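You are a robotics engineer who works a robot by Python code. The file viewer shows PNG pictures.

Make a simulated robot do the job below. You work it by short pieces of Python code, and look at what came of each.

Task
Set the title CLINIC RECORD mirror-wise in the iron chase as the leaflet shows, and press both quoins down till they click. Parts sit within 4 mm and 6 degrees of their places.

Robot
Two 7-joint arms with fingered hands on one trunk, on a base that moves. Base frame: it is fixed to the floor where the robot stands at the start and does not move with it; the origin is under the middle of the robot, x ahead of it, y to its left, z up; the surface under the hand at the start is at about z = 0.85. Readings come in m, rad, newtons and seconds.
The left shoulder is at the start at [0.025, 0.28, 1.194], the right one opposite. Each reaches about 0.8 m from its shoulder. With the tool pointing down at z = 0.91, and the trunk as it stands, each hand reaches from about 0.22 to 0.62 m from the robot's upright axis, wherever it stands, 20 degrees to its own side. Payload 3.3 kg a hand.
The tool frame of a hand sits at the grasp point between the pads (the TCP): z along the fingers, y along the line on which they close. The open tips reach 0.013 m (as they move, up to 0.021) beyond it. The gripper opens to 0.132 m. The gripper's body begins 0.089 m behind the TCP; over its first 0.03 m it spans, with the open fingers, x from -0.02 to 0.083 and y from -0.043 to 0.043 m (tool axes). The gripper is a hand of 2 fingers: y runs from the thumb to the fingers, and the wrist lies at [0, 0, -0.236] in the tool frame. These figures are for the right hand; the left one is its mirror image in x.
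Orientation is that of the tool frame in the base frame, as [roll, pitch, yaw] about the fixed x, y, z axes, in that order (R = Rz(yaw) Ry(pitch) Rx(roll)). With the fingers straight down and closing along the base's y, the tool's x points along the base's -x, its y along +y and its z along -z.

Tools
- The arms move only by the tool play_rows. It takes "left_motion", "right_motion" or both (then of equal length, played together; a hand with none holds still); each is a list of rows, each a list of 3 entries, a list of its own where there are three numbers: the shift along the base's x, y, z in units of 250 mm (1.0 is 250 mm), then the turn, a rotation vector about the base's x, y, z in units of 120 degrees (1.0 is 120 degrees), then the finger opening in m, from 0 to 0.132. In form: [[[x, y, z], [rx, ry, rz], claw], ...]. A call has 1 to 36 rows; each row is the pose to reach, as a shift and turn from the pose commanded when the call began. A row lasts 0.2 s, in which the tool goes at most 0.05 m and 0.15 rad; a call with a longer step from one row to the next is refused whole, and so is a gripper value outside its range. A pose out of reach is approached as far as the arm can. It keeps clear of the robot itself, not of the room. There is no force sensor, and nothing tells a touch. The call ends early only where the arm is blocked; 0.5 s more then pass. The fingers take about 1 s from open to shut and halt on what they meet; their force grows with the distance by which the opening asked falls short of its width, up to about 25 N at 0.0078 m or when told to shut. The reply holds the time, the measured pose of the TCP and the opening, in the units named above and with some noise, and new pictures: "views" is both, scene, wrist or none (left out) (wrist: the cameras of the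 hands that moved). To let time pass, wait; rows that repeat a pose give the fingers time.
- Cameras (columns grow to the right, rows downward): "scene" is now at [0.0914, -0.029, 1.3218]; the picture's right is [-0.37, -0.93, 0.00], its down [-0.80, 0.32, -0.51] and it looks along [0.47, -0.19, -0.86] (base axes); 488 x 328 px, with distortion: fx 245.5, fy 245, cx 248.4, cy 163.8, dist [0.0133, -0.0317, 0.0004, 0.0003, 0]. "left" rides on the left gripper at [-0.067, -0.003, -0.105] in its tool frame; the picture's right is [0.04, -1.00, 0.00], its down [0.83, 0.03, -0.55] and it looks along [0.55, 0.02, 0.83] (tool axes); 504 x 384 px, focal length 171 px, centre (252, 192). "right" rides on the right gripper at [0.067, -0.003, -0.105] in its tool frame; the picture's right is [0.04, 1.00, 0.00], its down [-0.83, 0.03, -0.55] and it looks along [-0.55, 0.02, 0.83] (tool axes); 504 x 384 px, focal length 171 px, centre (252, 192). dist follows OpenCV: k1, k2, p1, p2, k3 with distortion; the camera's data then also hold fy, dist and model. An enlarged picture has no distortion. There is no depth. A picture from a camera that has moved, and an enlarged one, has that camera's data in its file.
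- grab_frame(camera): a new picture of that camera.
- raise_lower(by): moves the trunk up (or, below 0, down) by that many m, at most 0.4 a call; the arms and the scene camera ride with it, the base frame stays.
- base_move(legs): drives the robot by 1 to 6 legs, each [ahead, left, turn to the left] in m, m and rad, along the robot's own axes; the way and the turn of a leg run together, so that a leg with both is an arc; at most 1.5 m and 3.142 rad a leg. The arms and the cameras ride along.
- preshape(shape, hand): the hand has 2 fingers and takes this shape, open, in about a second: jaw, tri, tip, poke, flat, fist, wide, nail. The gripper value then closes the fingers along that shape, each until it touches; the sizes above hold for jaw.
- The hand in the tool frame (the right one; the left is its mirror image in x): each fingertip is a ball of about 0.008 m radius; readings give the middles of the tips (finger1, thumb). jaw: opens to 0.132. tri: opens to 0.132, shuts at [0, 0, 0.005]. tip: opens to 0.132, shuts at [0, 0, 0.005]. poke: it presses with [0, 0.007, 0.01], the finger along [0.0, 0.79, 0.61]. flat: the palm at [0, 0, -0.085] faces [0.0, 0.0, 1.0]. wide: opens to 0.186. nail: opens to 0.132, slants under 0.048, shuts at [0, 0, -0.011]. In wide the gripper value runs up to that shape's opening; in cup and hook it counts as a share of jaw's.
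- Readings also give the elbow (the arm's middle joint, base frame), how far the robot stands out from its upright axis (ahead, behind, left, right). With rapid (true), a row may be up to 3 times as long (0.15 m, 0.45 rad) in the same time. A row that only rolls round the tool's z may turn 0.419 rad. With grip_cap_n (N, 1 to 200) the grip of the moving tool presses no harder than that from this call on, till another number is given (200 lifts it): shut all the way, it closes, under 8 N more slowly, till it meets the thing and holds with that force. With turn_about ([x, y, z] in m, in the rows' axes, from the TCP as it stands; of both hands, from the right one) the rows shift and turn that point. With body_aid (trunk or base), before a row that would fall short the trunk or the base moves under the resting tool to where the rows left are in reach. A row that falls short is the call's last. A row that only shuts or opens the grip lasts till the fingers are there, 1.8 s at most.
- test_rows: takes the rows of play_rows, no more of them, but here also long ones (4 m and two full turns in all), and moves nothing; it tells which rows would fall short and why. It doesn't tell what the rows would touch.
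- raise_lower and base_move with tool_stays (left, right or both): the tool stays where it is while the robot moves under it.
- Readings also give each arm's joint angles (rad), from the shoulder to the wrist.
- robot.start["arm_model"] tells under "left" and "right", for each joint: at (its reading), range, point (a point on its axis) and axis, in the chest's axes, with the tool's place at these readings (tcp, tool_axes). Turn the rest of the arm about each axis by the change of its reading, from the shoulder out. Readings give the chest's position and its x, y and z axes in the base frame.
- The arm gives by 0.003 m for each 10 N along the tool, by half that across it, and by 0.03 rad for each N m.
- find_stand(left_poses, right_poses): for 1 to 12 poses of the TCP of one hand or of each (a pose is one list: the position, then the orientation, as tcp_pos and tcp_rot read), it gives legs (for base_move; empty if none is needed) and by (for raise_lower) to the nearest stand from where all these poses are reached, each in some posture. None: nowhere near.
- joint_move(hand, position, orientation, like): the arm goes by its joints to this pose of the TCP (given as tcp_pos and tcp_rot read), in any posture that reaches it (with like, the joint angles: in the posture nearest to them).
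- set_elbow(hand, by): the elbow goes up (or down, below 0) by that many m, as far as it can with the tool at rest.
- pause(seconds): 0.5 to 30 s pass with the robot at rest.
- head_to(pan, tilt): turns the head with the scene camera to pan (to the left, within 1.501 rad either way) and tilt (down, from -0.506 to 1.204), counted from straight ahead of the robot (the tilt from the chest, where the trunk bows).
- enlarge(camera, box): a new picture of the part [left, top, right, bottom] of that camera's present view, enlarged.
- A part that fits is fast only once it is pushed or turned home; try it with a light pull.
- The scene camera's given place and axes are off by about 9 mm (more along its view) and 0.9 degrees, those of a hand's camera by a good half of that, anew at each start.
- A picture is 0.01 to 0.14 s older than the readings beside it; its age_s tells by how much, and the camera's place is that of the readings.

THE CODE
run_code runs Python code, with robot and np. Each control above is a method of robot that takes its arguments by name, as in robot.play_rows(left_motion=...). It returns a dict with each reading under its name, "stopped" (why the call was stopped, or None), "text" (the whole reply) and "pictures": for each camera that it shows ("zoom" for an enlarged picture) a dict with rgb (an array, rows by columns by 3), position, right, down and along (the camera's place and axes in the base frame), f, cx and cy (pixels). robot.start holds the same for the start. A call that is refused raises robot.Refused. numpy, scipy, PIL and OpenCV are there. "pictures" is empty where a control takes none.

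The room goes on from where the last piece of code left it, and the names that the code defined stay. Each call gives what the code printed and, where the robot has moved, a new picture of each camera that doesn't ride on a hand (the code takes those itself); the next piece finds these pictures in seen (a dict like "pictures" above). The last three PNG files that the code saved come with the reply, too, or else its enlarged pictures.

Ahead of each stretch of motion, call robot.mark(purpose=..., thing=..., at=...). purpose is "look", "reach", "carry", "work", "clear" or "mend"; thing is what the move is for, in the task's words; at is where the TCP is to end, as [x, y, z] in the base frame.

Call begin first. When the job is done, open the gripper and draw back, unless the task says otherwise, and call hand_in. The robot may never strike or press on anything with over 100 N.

Request:
begin()

```text
The code runs in /workdir/runs/start0.
clock: 0.0
left_tcp_pos: [0.3953, 0.1081, 1.1655]
left_tcp_rot: [3.14, -0.001, 3.141]
left_width: 0.1321
left_shape: jaw
left_fingertips: [[0.0004, 0.0741, 0.0056], [0.0, -0.0749, 0.0053]]
left_joint angles: [2.55, -0.103, -2.176, 1.169, -1.452, 1.122, -2.117]
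left_elbow: [0.2039, 0.2281, 1.4177]
right_tcp_pos: [0.3879, -0.271, 1.1093]
right_tcp_rot: [-3.141, -0.003, 3.141]
right_width: 0.1318
right_shape: jaw
right_fingertips: [[0.0, 0.0735, 0.0051], [0.0007, -0.0736, 0.005]]
right_joint angles: [2.498, 0.466, -2.119, 1.648, -1.461, 0.768, 0.998]
right_elbow: [0.2025, -0.3894, 1.3967]
trunk travel left (down, up): [-0.475, 0.286]
robot x, y, heading: [0.0002, -0.0003, -0.005]
stands out: [0.486, 0.28, 0.337, 0.464]
chest position: [0.0095, -0.0015, 1.1936]
chest axes: [[0.9996, 0.0, -0.0295], [0.0, 1.0, 0.001], [0.0295, -0.001, 0.9996]]
head pan, tilt: [-0.384, 1.037]
at 0 s; pictures: scene
```

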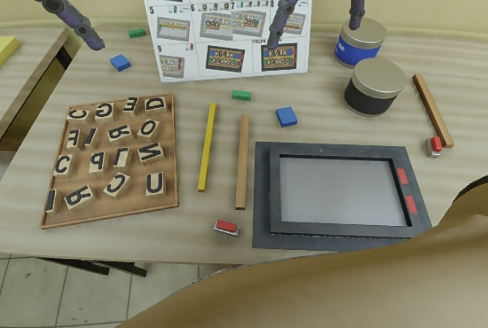

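```python
import numpy as np, json
from PIL import Image
print(robot.start.keys())
p=robot.start['pictures']['scene']
print({k:v for k,v in p.items() if k!='rgb'})
print(robot.start['arm_model'])
def save(p,n,scale=1):
    im=Image.fromarray(p['rgb'])
    if scale!=1: im=im.resize((int(im.width*scale),int(im.height*scale)),Image.LANCZOS)
    im.save(n)
r=robot.enlarge(camera='scene',box=[140,0,320,90]); z=r['pictures']['zoom']; print({k:v for k,v in z.items() if k!='rgb'}, z['rgb'].shape); save(z,'leaf.png')
r=robot.enlarge(camera='scene',box=[30,85,190,235]); save(r['pictures']['zoom'],'tray.png')
r=robot.enlarge(camera='scene',box=[180,80,470,270]); save(r['pictures']['zoom'],'chase.png')
```

```text
dict_keys(['stopped', 'text', 'clock', 'left_tcp_pos', 'left_tcp_rot', 'left_width', 'left_shape', 'left_fingertips', 'left_joint angles', 'left_elbow', 'right_tcp_pos', 'right_tcp_rot', 'right_width', 'right_shape', 'right_fingertips', 'right_joint angles', 'right_elbow', 'trunk travel left (down, up)', 'robot x, y, heading', 'stands out', 'chest position', 'chest axes', 'head pan, tilt', 'pictures', 'arm_model'])
{'position': array([ 0.0914, -0.029 ,  1.3218]), 'right': array([-3.739e-01, -9.275e-01,  4.000e-04]), 'down': array([-0.8001,  0.3223, -0.5058]), 'along': array([ 0.469 , -0.1895, -0.8626]), 'f': 245.5, 'cx': 248.4, 'cy': 163.8, 'fy': 245.0, 'dist': array([ 0.0133, -0.0317,  0.0004,  0.0003,  0.    ]), 'model': 'radial', 'age_s': 0.044}
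{'left': {'at': [2.54975, -0.1035, -2.17573, 1.16867, -1.45246, 1.12242, -2.11726], 'range': [[-1.15192, 2.96706], [-0.40143, 2.56563], [-2.56563, 2.56563], [0.03491, 2.51327], [-1.46608, 1.46608], [-2.00713, 2.00713], [-3.00197, 3.00197]], 'point': [[0.0157, 0.2154, 0.0007], [0.0157, 0.2814, 0.0006], [0.0639, 0.2725, 0.0729], [0.1884, 0.2284, 0.2307], [0.3185, 0.0777, 0.2504], [0.374, 0.1108, 0.2215], [0.3757, 0.1107, 0.1665]], 'axis': [[0.0, -1.0, 0.001], [-0.8319, 0.0006, 0.5549], [-0.5519, 0.1025, -0.8276], [0.7169, 0.5653, -0.408], [-0.3411, -0.226, -0.9125], [-0.5192, 0.8545, -0.0176], [-0.0323, 0.001, 0.9995]], 'slides': [False, False, False, False, False, False, False], 'tcp': [0.3816, 0.1106, -0.0147], 'tool_axes': [[-0.9995, 0.0002, -0.0323], [0.0003, 1.0, -0.0009], [0.0323, -0.001, -0.9995]]}, 'right': {'at': [2.49687, 0.466, -2.11918, 1.64777, -1.46136, 0.7676, 0.9992], 'range': [[-1.15192, 2.96706], [-0.40143, 2.56563], [-2.56563, 2.56563], [0.03491, 2.51327], [-1.46608, 1.46608], [-2.00713, 2.00713], [-3.00197, 3.00197]], 'point': [[0.0156, -0.213, 0.0011], [0.0156, -0.279, 0.0012], [0.0623, -0.3182, 0.0637], [0.1896, -0.3881, 0.2096], [0.3257, -0.2417, 0.2179], [0.3686, -0.2684, 0.1683], [0.3703, -0.2685, 0.1134]], 'axis': [[0.0, -1.0, 0.001], [0.8014, -0.0006, -0.5981], [0.5343, -0.4486, 0.7164], [-0.5438, 0.4664, 0.6976], [0.5825, -0.3886, 0.7139], [0.5411, 0.8408, 0.0161], [0.0318, -0.0013, -0.9995]], 'slides': [False, False, False, False, False, False, False], 'tcp': [0.3761, -0.2687, -0.0679], 'tool_axes': [[-0.9995, 0.0004, -0.0318], [0.0005, 1.0, -0.0013], [0.0318, -0.0013, -0.9995]]}}
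{'position': array([ 0.0914, -0.029 ,  1.3218]), 'right': array([-3.739e-01, -9.275e-01,  4.000e-04]), 'down': array([-0.8001,  0.3223, -0.5058]), 'along': array([ 0.469 , -0.1895, -0.8626]), 'f': 662.7, 'cx': 294.2, 'cy': 486.2, 'age_s': 0.044} (327, 488, 3)
at 0 s; pictures: leaf.png, tray.png, chase.png
```

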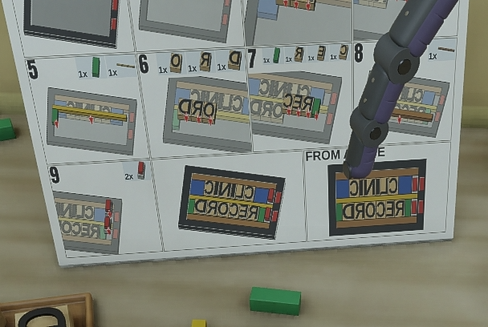

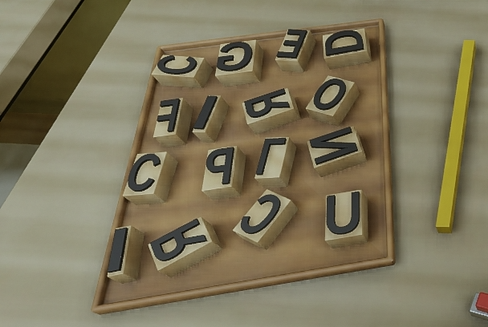

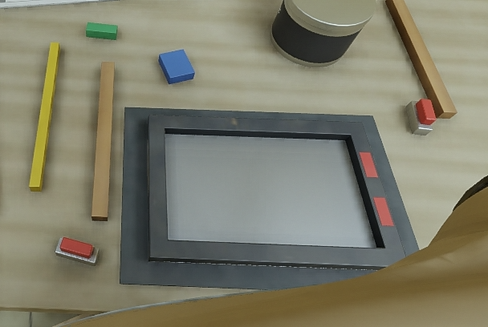

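```python
for c in ['left','right']:
    r=robot.grab_frame(camera=c); p=r['pictures'][c]; print({k:v for k,v in p.items() if k!='rgb'}); save(p,c+'.png',2)
save(robot.start['pictures']['scene'],'scene.png',2.5)
```

```text
{'position': array([0.4616, 0.1072, 1.2715]), 'right': array([-4.010e-02, -9.992e-01, -9.000e-04]), 'down': array([-0.8321,  0.0329,  0.5537]), 'along': array([-0.5532,  0.023 , -0.8327]), 'f': 170.7, 'cx': 252.0, 'cy': 192.0, 'age_s': 0.034}
{'position': array([ 0.3226, -0.2743,  1.2162]), 'right': array([-0.042 ,  0.9991,  0.    ]), 'down': array([0.833 , 0.035 , 0.5522]), 'along': array([ 0.5517,  0.0232, -0.8337]), 'f': 170.7, 'cx': 252.0, 'cy': 192.0, 'age_s': 0.017}
at 0 s; pictures: left.png, right.png, scene.png
```

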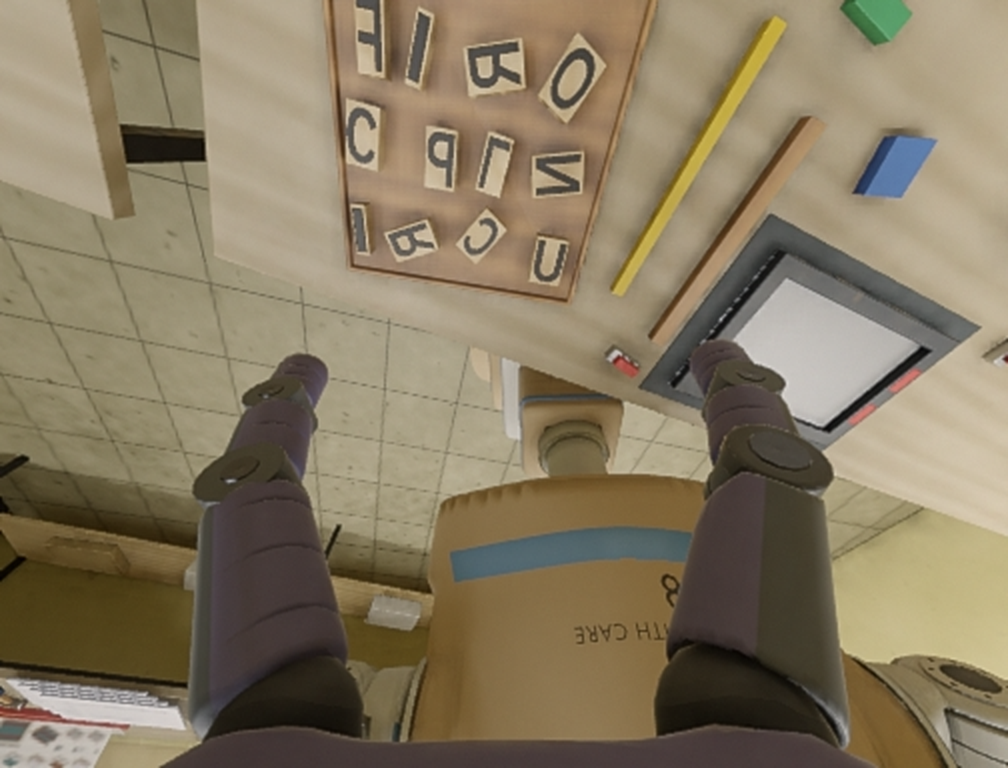

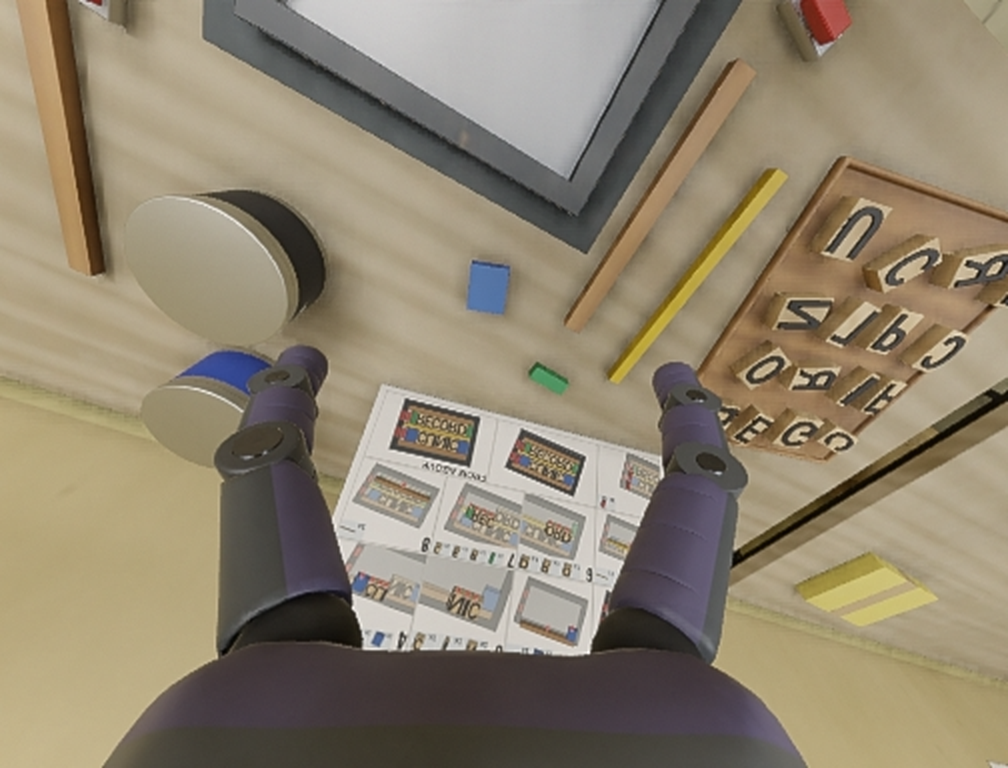

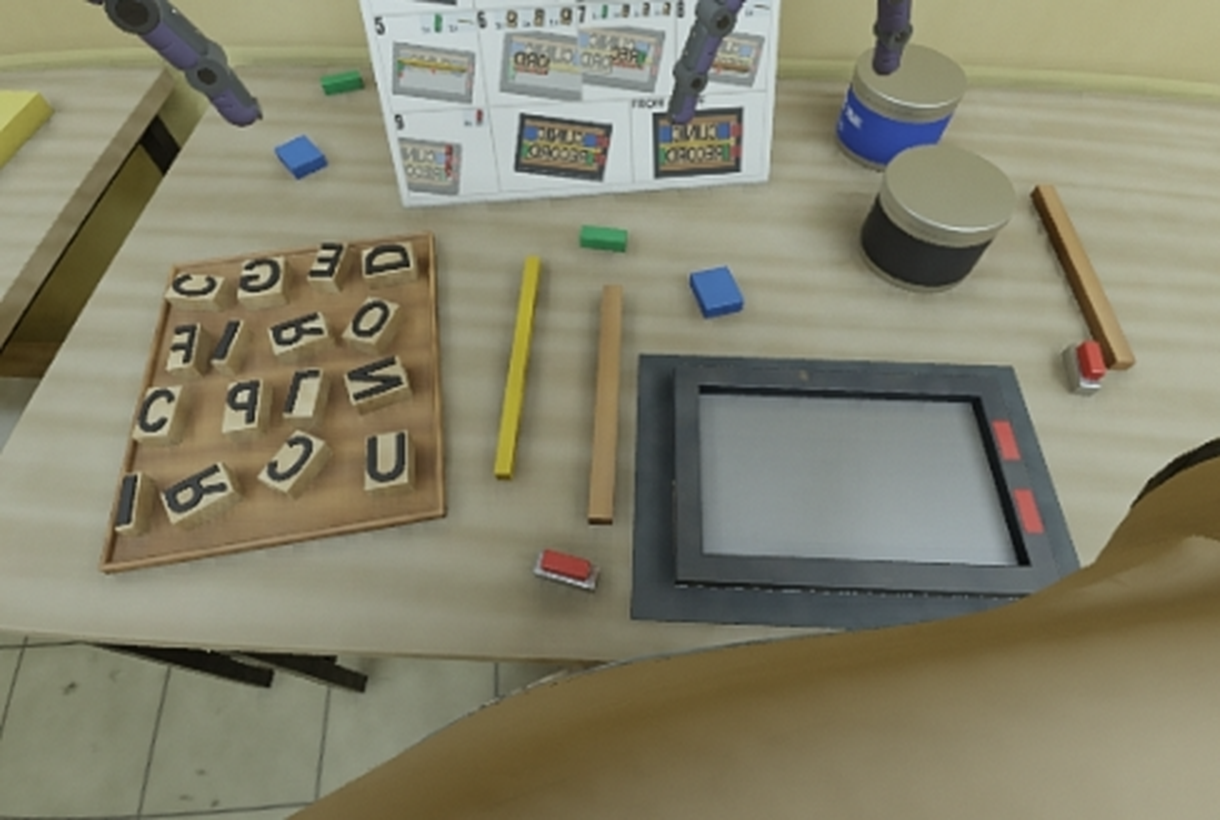

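```python
start_scene=robot.start['pictures']['scene']
# keep high-res tiles of the present view first
def tiles(cam,boxes):
    out=[]
    for b in boxes:
        out.append(robot.enlarge(camera=cam,box=b)['pictures']['zoom'])
    return out
boxes=[[x,y,x+122,y+82] for y in range(0,247,61) for x in range(0,367,61)]
T0=tiles('scene',boxes)
R0=tiles('right',[[x,y,x+126,y+96] for y in range(0,289,48) for x in range(0,379,63)])
L0=tiles('left',[[x,y,x+126,y+96] for y in range(0,145,48) for x in range(126,379,63)])
robot.mark(purpose='look',thing='leaflet',at=[0.388,-0.271,1.109])
r=robot.head_to(pan=-0.33,tilt=0.62)
print(r['text'])
save(r['pictures']['scene'],'scene.png',2.5)
```

```text
clock: 1.3
left_tcp_pos: [0.3956, 0.1084, 1.1658]
left_tcp_rot: [3.14, -0.002, 3.141]
left_width: 0.1321
left_shape: jaw
left_fingertips: [[0.0004, 0.0741, 0.0056], [0.0, -0.0749, 0.0053]]
left_joint angles: [2.552, -0.108, -2.185, 1.162, -1.452, 1.131, -2.124]
left_elbow: [0.2039, 0.2272, 1.419]
right_tcp_pos: [0.3876, -0.271, 1.1095]
right_tcp_rot: [3.141, -0.003, 3.141]
right_width: 0.1318
right_shape: jaw
right_fingertips: [[0.0, 0.0735, 0.0051], [0.0007, -0.0736, 0.005]]
right_joint angles: [2.498, 0.466, -2.119, 1.648, -1.463, 0.77, 0.998]
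right_elbow: [0.207, -0.3884, 1.3962]
trunk travel left (down, up): [-0.475, 0.286]
robot x, y, heading: [0.0002, -0.0003, -0.005]
stands out: [0.487, 0.28, 0.337, 0.464]
chest position: [0.0095, -0.0015, 1.1936]
chest axes: [[0.9996, 0.0, -0.0295], [0.0, 1.0, 0.001], [0.0295, -0.001, 0.9996]]
head pan, tilt: [-0.33, 0.618]
at 1 s; pictures: scene, scene.png
```

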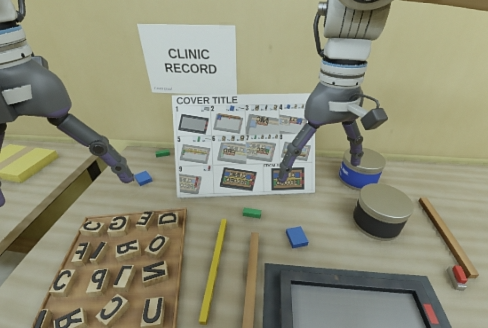

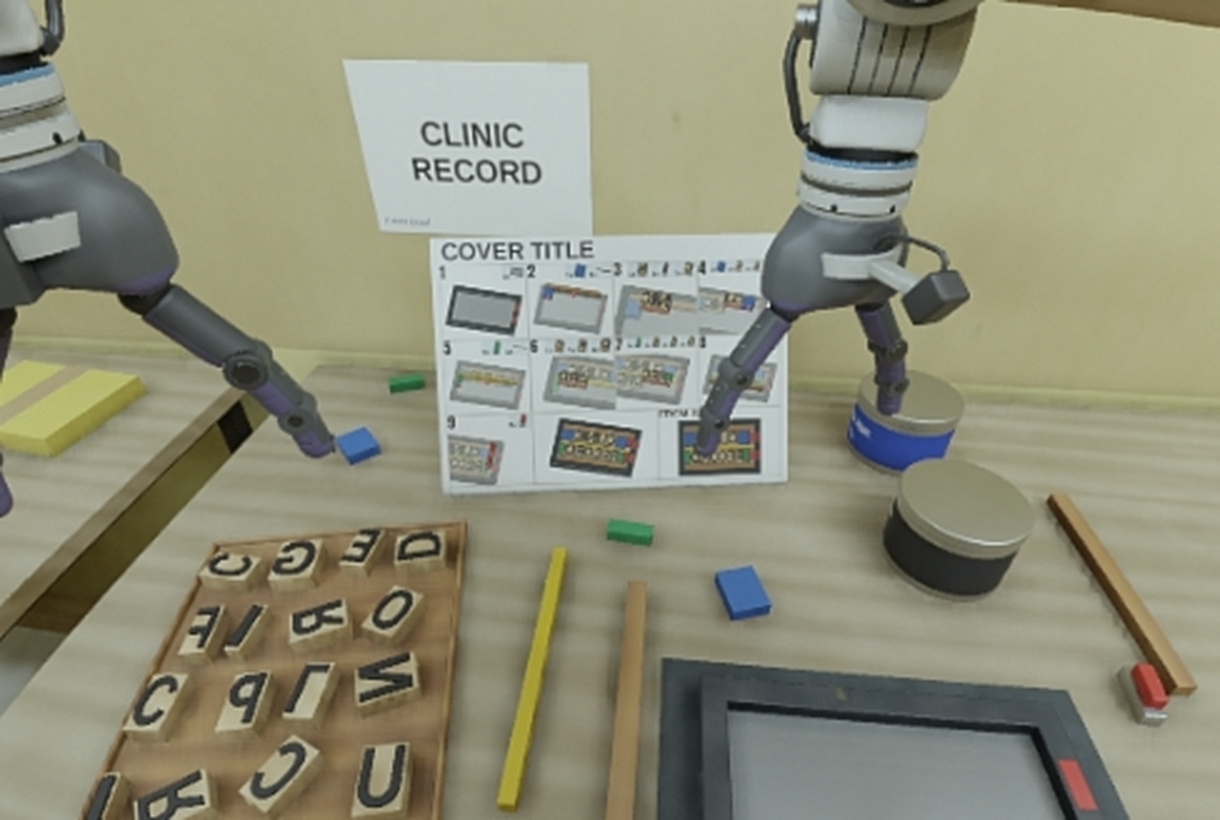

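```python
def zoom(cam,box,n=None,scale=2):
    z=robot.enlarge(camera=cam,box=[int(round(v)) for v in box])['pictures']['zoom']
    if n: save(z,n,scale)
    return z
S1=r['pictures']['scene']
zoom('scene',[170,90,250,144],'a.png',2.5)
zoom('scene',[240,90,320,144],'b.png',2.5)
zoom('scene',[170,130,250,184],'c.png',2.5)
```

```text
at 1 s; pictures: a.png, b.png, c.png
```

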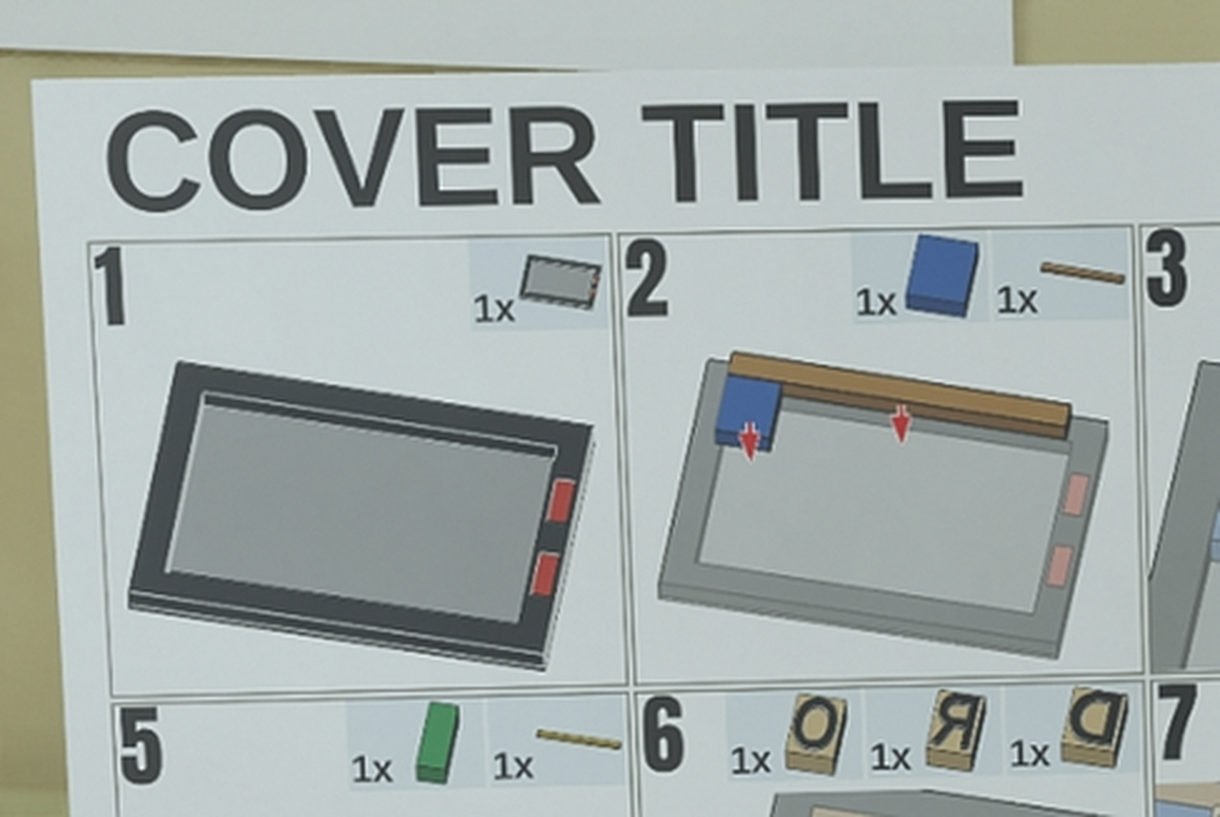

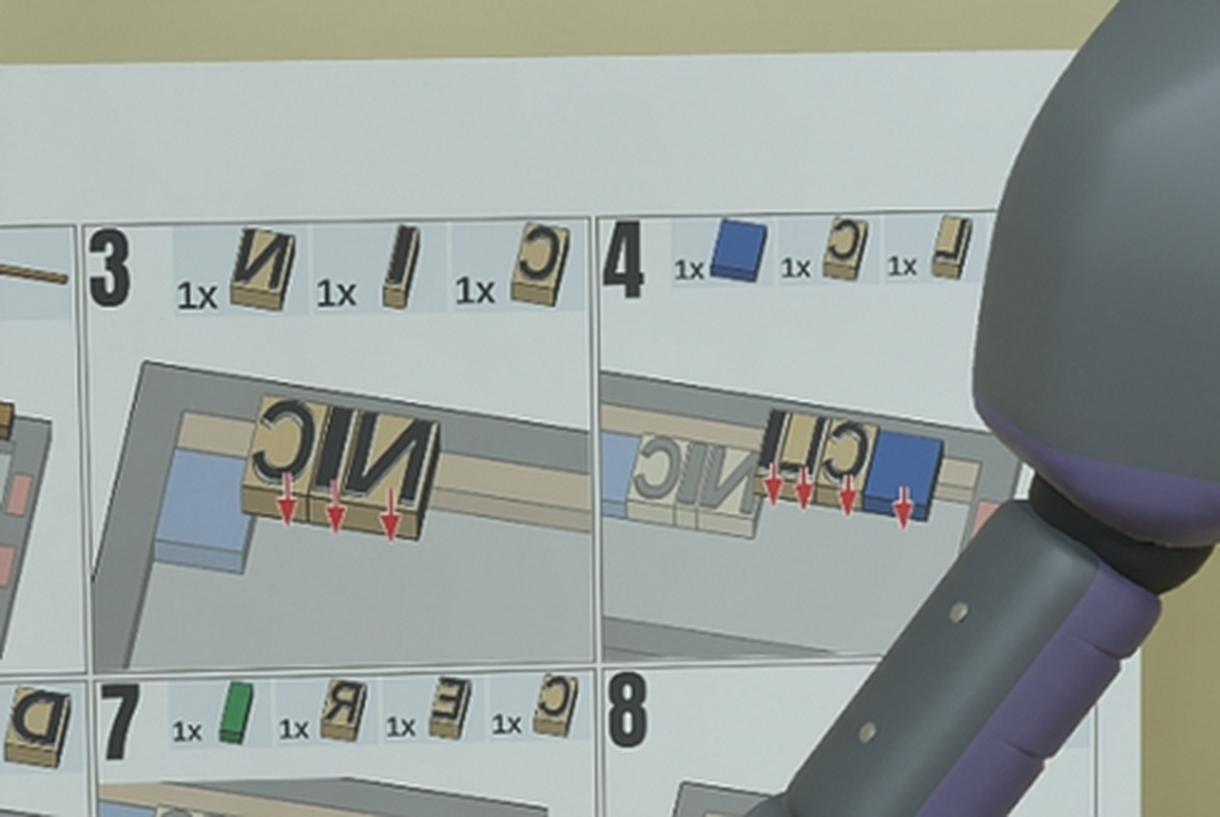

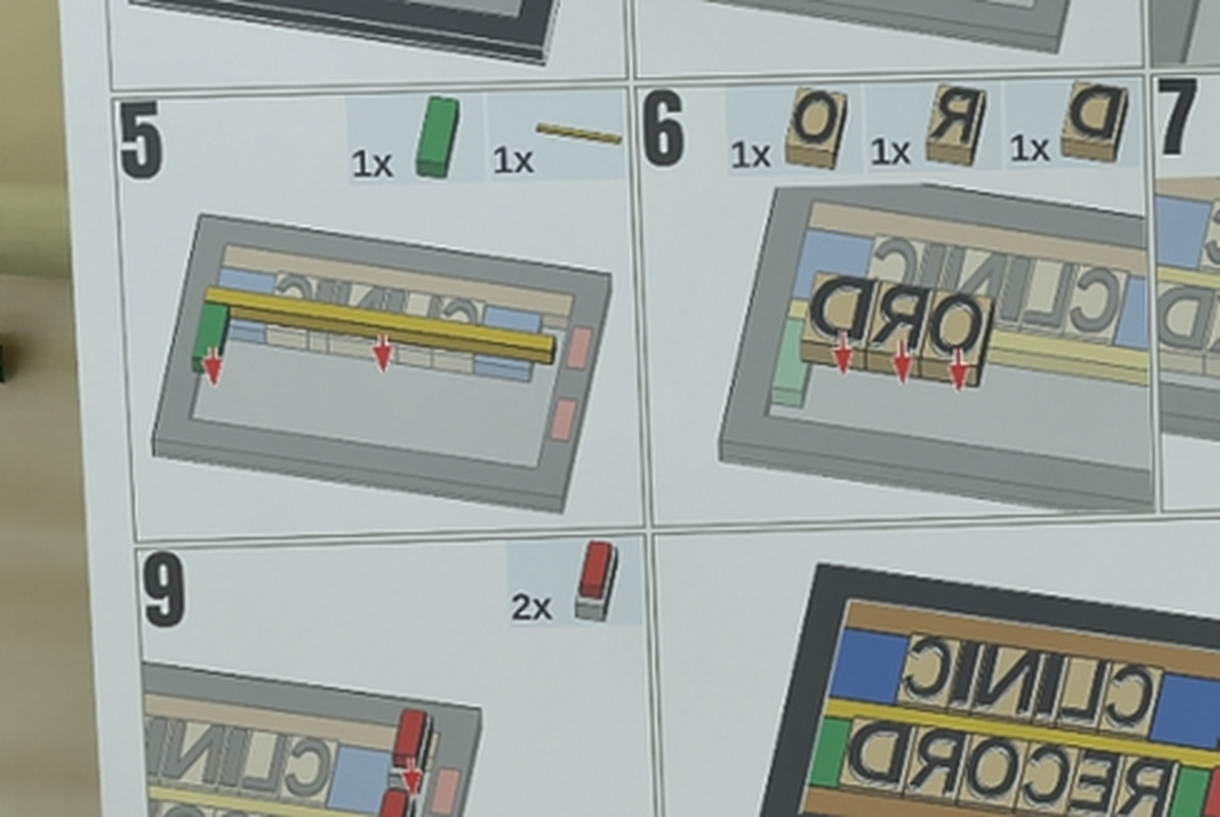

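```python
zoom('scene',[240,130,320,184],'a.png',2.5)
zoom('scene',[172,155,252,209],'b.png',2.5)
zoom('scene',[240,155,320,209],'c.png',2.5)
```

```text
at 1 s; pictures: a.png, b.png, c.png
```

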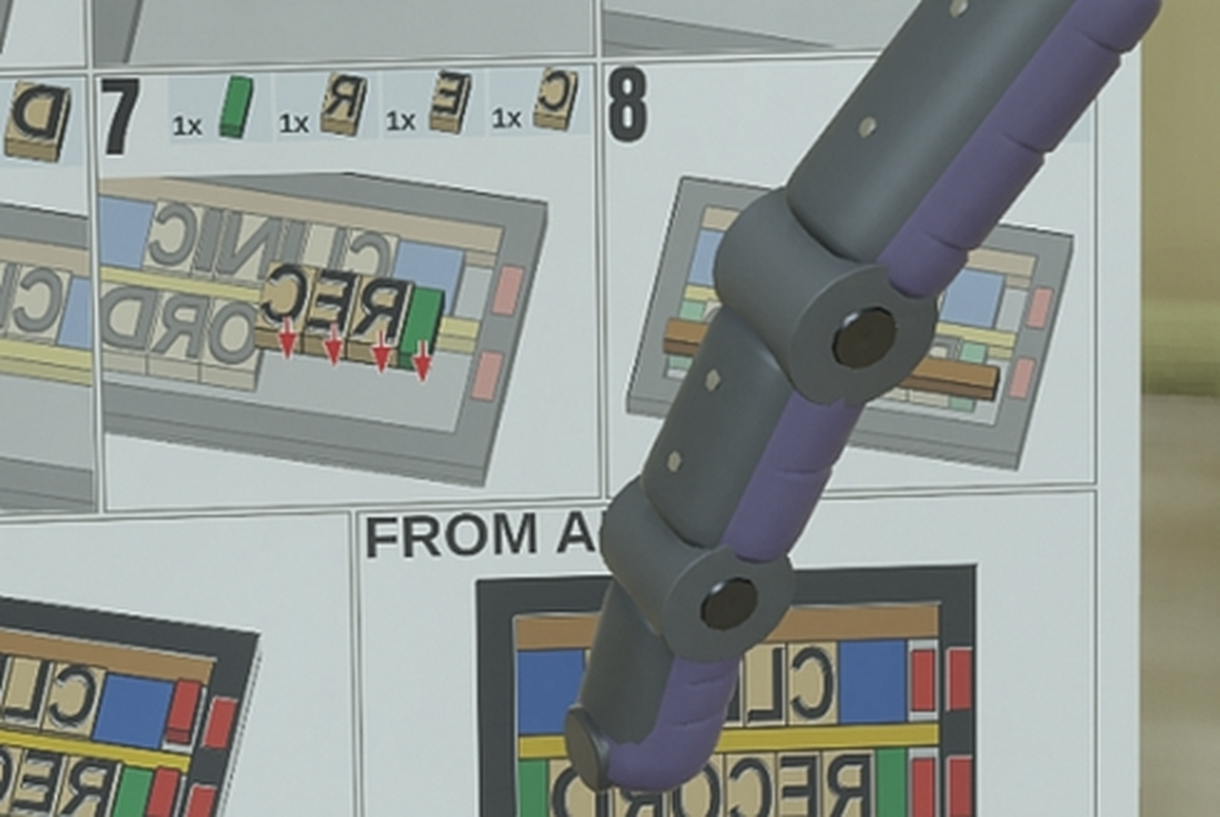

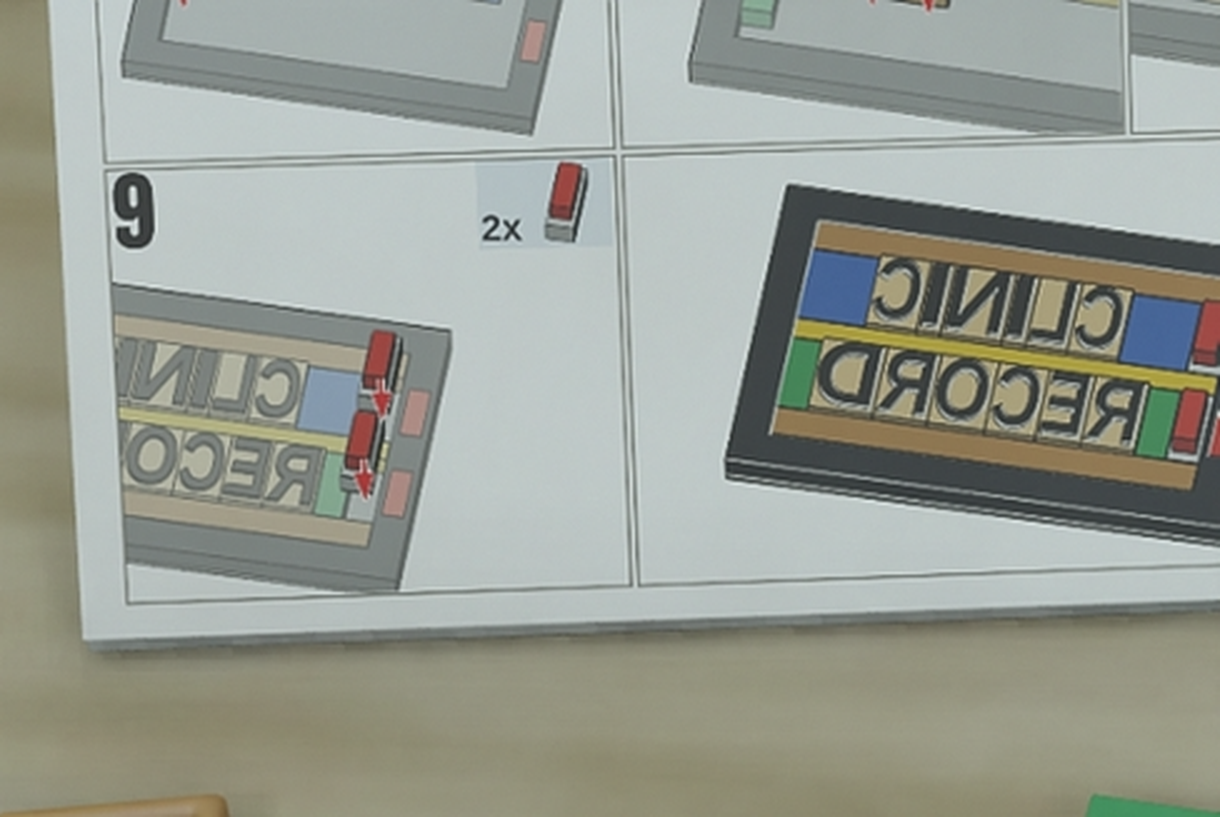

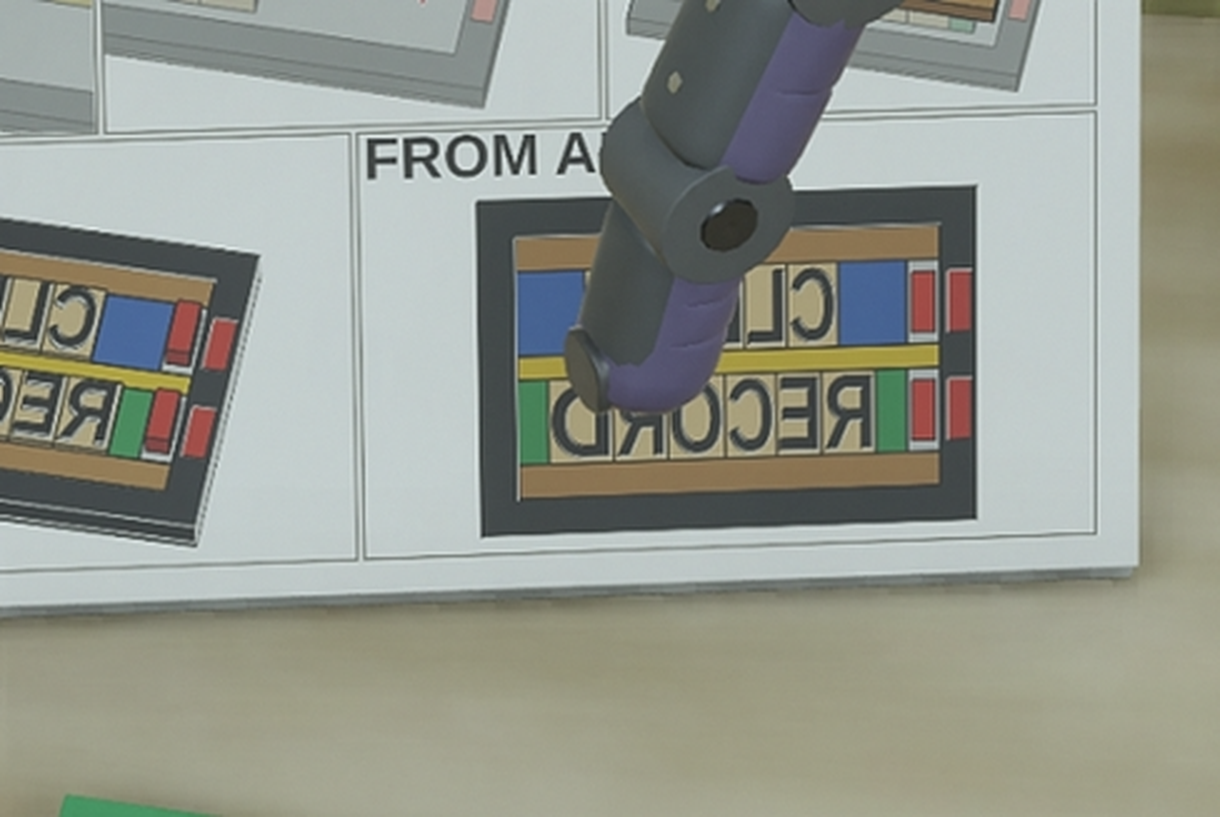

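```python
import cv2
from scipy.spatial.transform import Rotation as Rot
T1=tiles('scene',[[x,y,x+122,y+82] for y in range(0,247,61) for x in range(0,367,61)])
LF=tiles('scene',[[170,90,250,144],[240,90,320,144],[170,130,250,184],[240,130,320,184],[172,155,252,209],[240,155,320,209]])
def proj(p,X):
    X=np.asarray(X,float); d=X-p['position']
    z=d@p['along']; x=d@p['right']/z; y=d@p['down']/z
    if 'dist' in p and p['dist'] is not None:
        k1,k2,p1,p2,k3=p['dist']; r2=x*x+y*y; k=1+k1*r2+k2*r2*r2+k3*r2**3
        x,y=x*k+2*p1*x*y+p2*(r2+2*x*x), y*k+p1*(r2+2*y*y)+2*p2*x*y
    return np.stack([p['f']*x+p['cx'],p.get('fy',p['f'])*y+p['cy']],-1),z
def ray(p,uv):
    uv=np.asarray(uv,float); x=(uv[...,0]-p['cx'])/p['f']; y=(uv[...,1]-p['cy'])/p.get('fy',p['f'])
    d=x[...,None]*p['right']+y[...,None]*p['down']+p['along']
    return d
def back(p,uv,z):
    d=ray(p,uv); t=(z-p['position'][2])/d[...,2]
    return p['position']+t[...,None]*d
def ortho(ps,c,ang,w,h,z,res=0.0005):
    # picture up = direction ang (base), picture right = ang-90deg
    up=np.array([np.cos(ang),np.sin(ang)]); rt=np.array([np.sin(ang),-np.cos(ang)])
    W=int(round(w/res));H=int(round(h/res))
    u,v=np.meshgrid((np.arange(W)-W/2)*res,(np.arange(H)-H/2)*res)
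    P=np.dstack([c[0]+u*rt[0]-v*up[0],c[1]+u*rt[1]-v*up[1],np.full(u.shape,z)])
    acc=np.zeros((H,W,3),np.float32); ws=np.zeros((H,W),np.float32)
    if isinstance(ps,dict): ps=[ps]
    for p in ps:
        uv,d=proj(p,P); hh,ww=p['rgb'].shape[:2]
        m=np.minimum(np.minimum(uv[...,0],ww-1-uv[...,0]),np.minimum(uv[...,1],hh-1-uv[...,1]))
        wt=np.where((m>0)&(d>0),m,0).astype(np.float32)**2
        if wt.max()==0: continue
        im=cv2.remap(p['rgb'],uv[...,0].astype(np.float32),uv[...,1].astype(np.float32),cv2.INTER_CUBIC)
        acc+=im*wt[...,None]; ws+=wt
    return (acc/np.maximum(ws,1e-6)[...,None]).clip(0,255).astype(np.uint8)
print([ (t['rgb'].shape,t['f'],t['cx'],t['cy']) for t in T0[:3]],R0[0]['rgb'].shape,R0[0]['f'])
A0=np.radians(-22)
Image.fromarray(ortho(T0,[0.40,-0.17],A0,0.95,0.6,0.85,0.0007)).save('a.png')
Image.fromarray(ortho(R0,[0.40,-0.17],A0,0.95,0.6,0.85,0.0007)).save('b.png')
Image.fromarray(ortho(L0,[0.40,-0.17],A0,0.95,0.6,0.85,0.0007)).save('c.png')
```

```text
[((327, 488, 3), 848.6, 924.6, 610.9), ((327, 488, 3), 931.5, 732.2, 638.3), ((327, 488, 3), 962.3, 502.3, 648.6)] (384, 504, 3) 682.6
at 1 s; pictures: a.png, b.png, c.png
```

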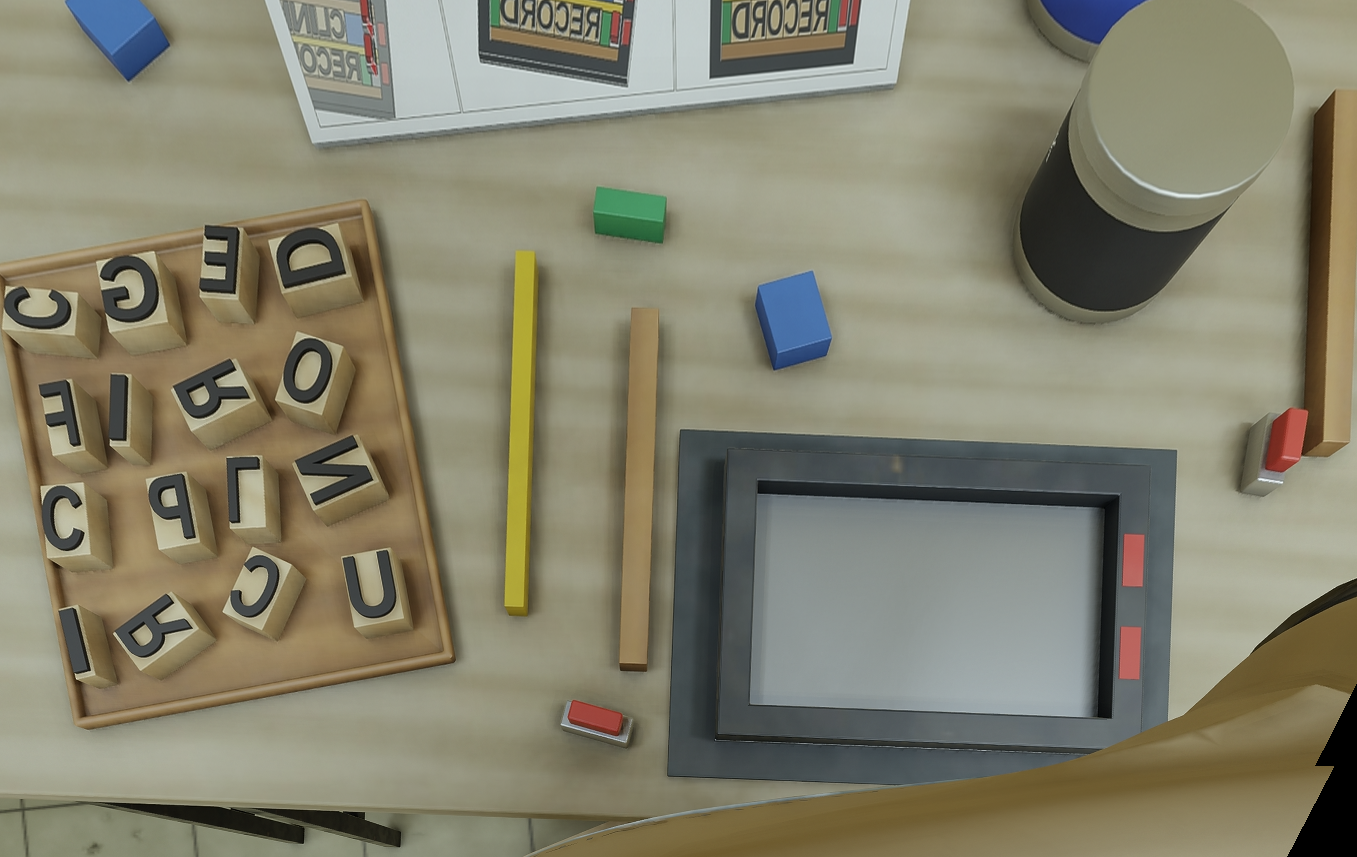

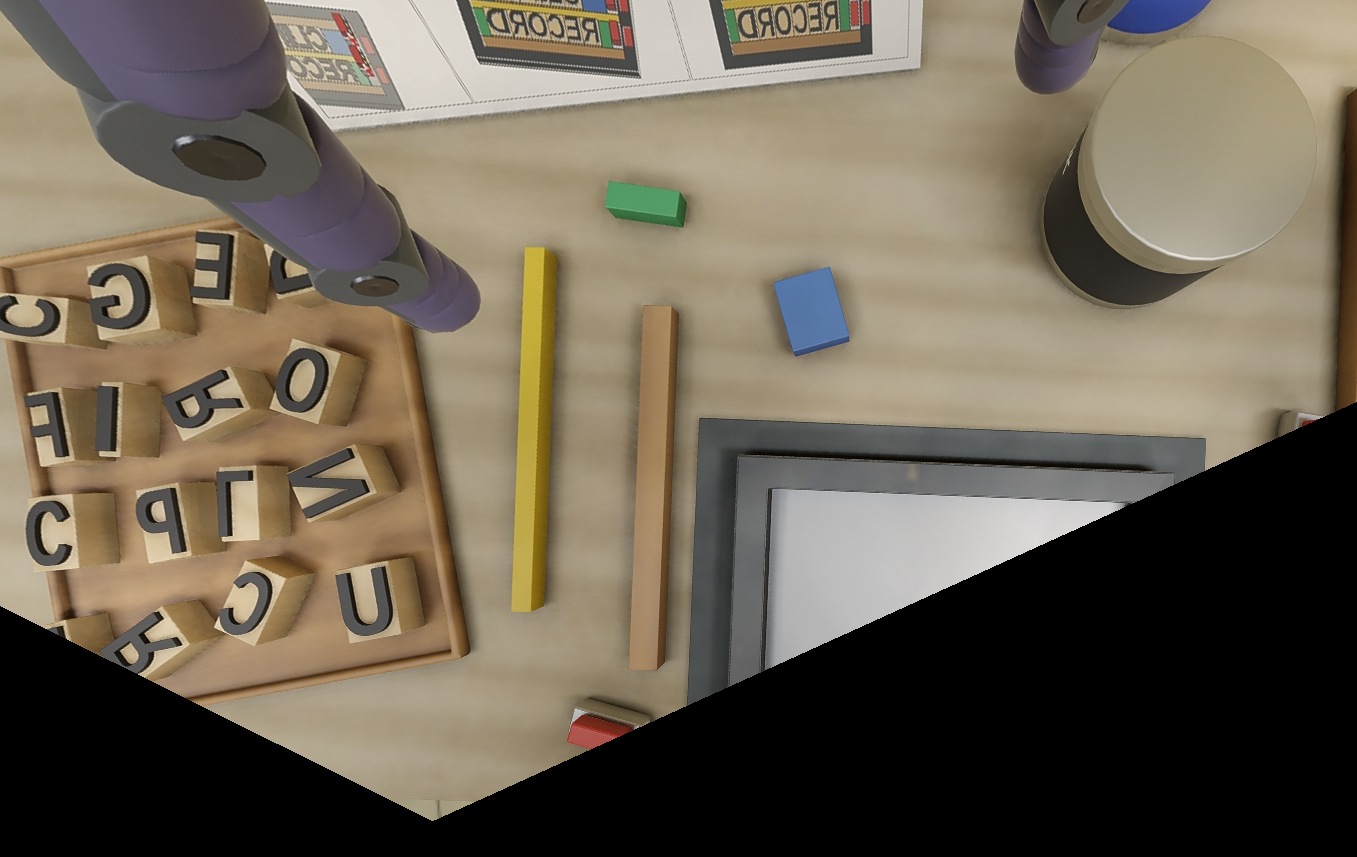

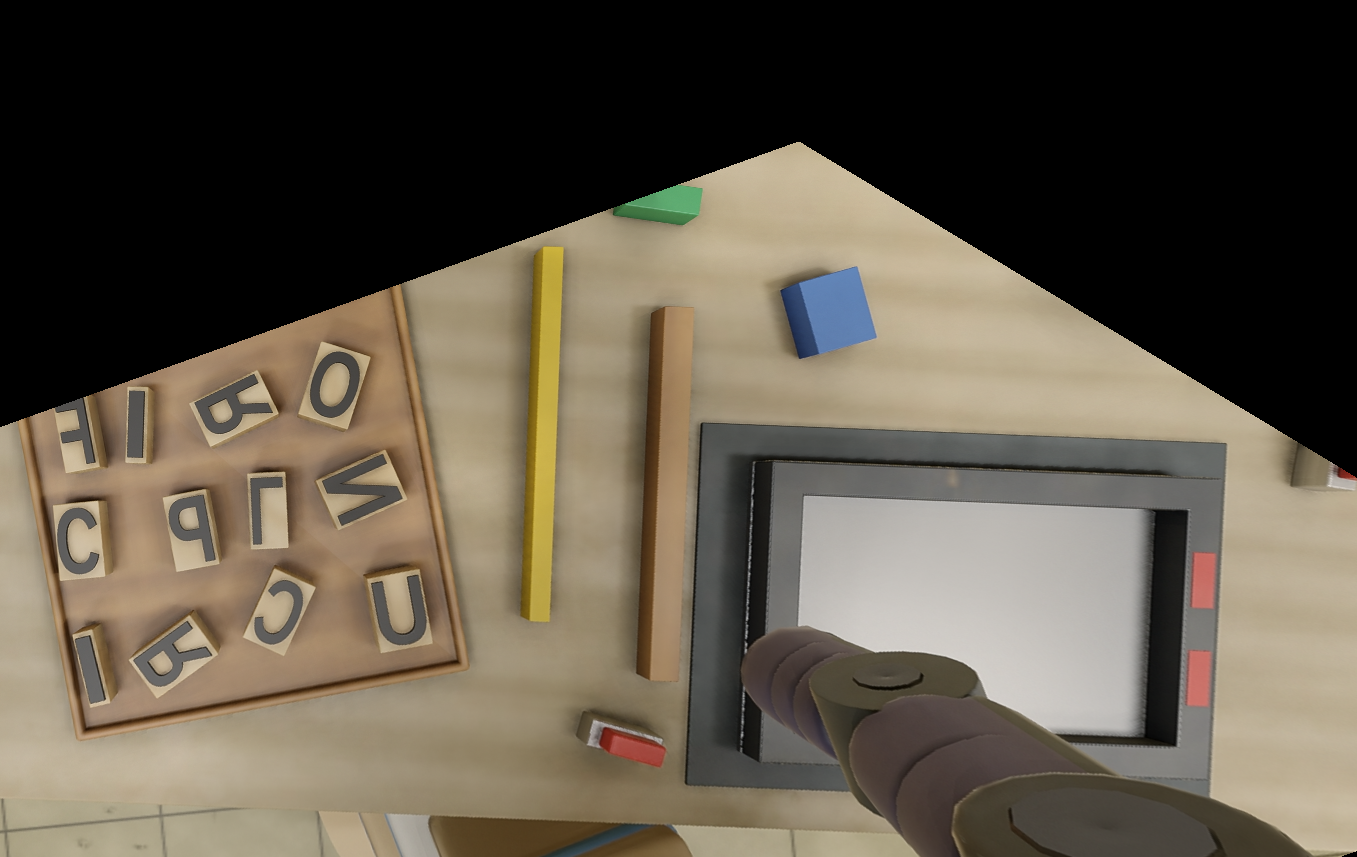

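```python
import time
print([np.round(t['position'],4).tolist() for t in R0[:4]],[np.round(t['along'],4).tolist() for t in R0[:4]])
print([np.round(t['position'],4).tolist() for t in T1[:2]],T1[0]['along'])
L0b=tiles('left',[[x,y,x+126,y+96] for y in range(0,289,48) for x in range(0,379,63)])
Image.fromarray(ortho(T1,[0.55,-0.15],A0,1.5,0.9,0.85,0.0011)).save('a.png')
Image.fromarray(ortho(L0b,[0.1,0.2],A0,2.4,1.8,0.0,0.002)).save('b.png')
Image.fromarray(ortho(T0,[0.1,0.2],A0,2.4,1.8,0.0,0.002)).save('c.png')
```

```text
[[0.3226, -0.2743, 1.2162], [0.3226, -0.2743, 1.2162], [0.3226, -0.2743, 1.2162], [0.3226, -0.2743, 1.2162]] [[0.5517, 0.0232, -0.8337], [0.5517, 0.0232, -0.8337], [0.5517, 0.0232, -0.8337], [0.5517, 0.0232, -0.8337]]
[[0.116, -0.0332, 1.3582], [0.116, -0.0332, 1.3582]] [ 0.7688 -0.263  -0.583 ]
at 1 s; pictures: a.png, b.png, c.png
```

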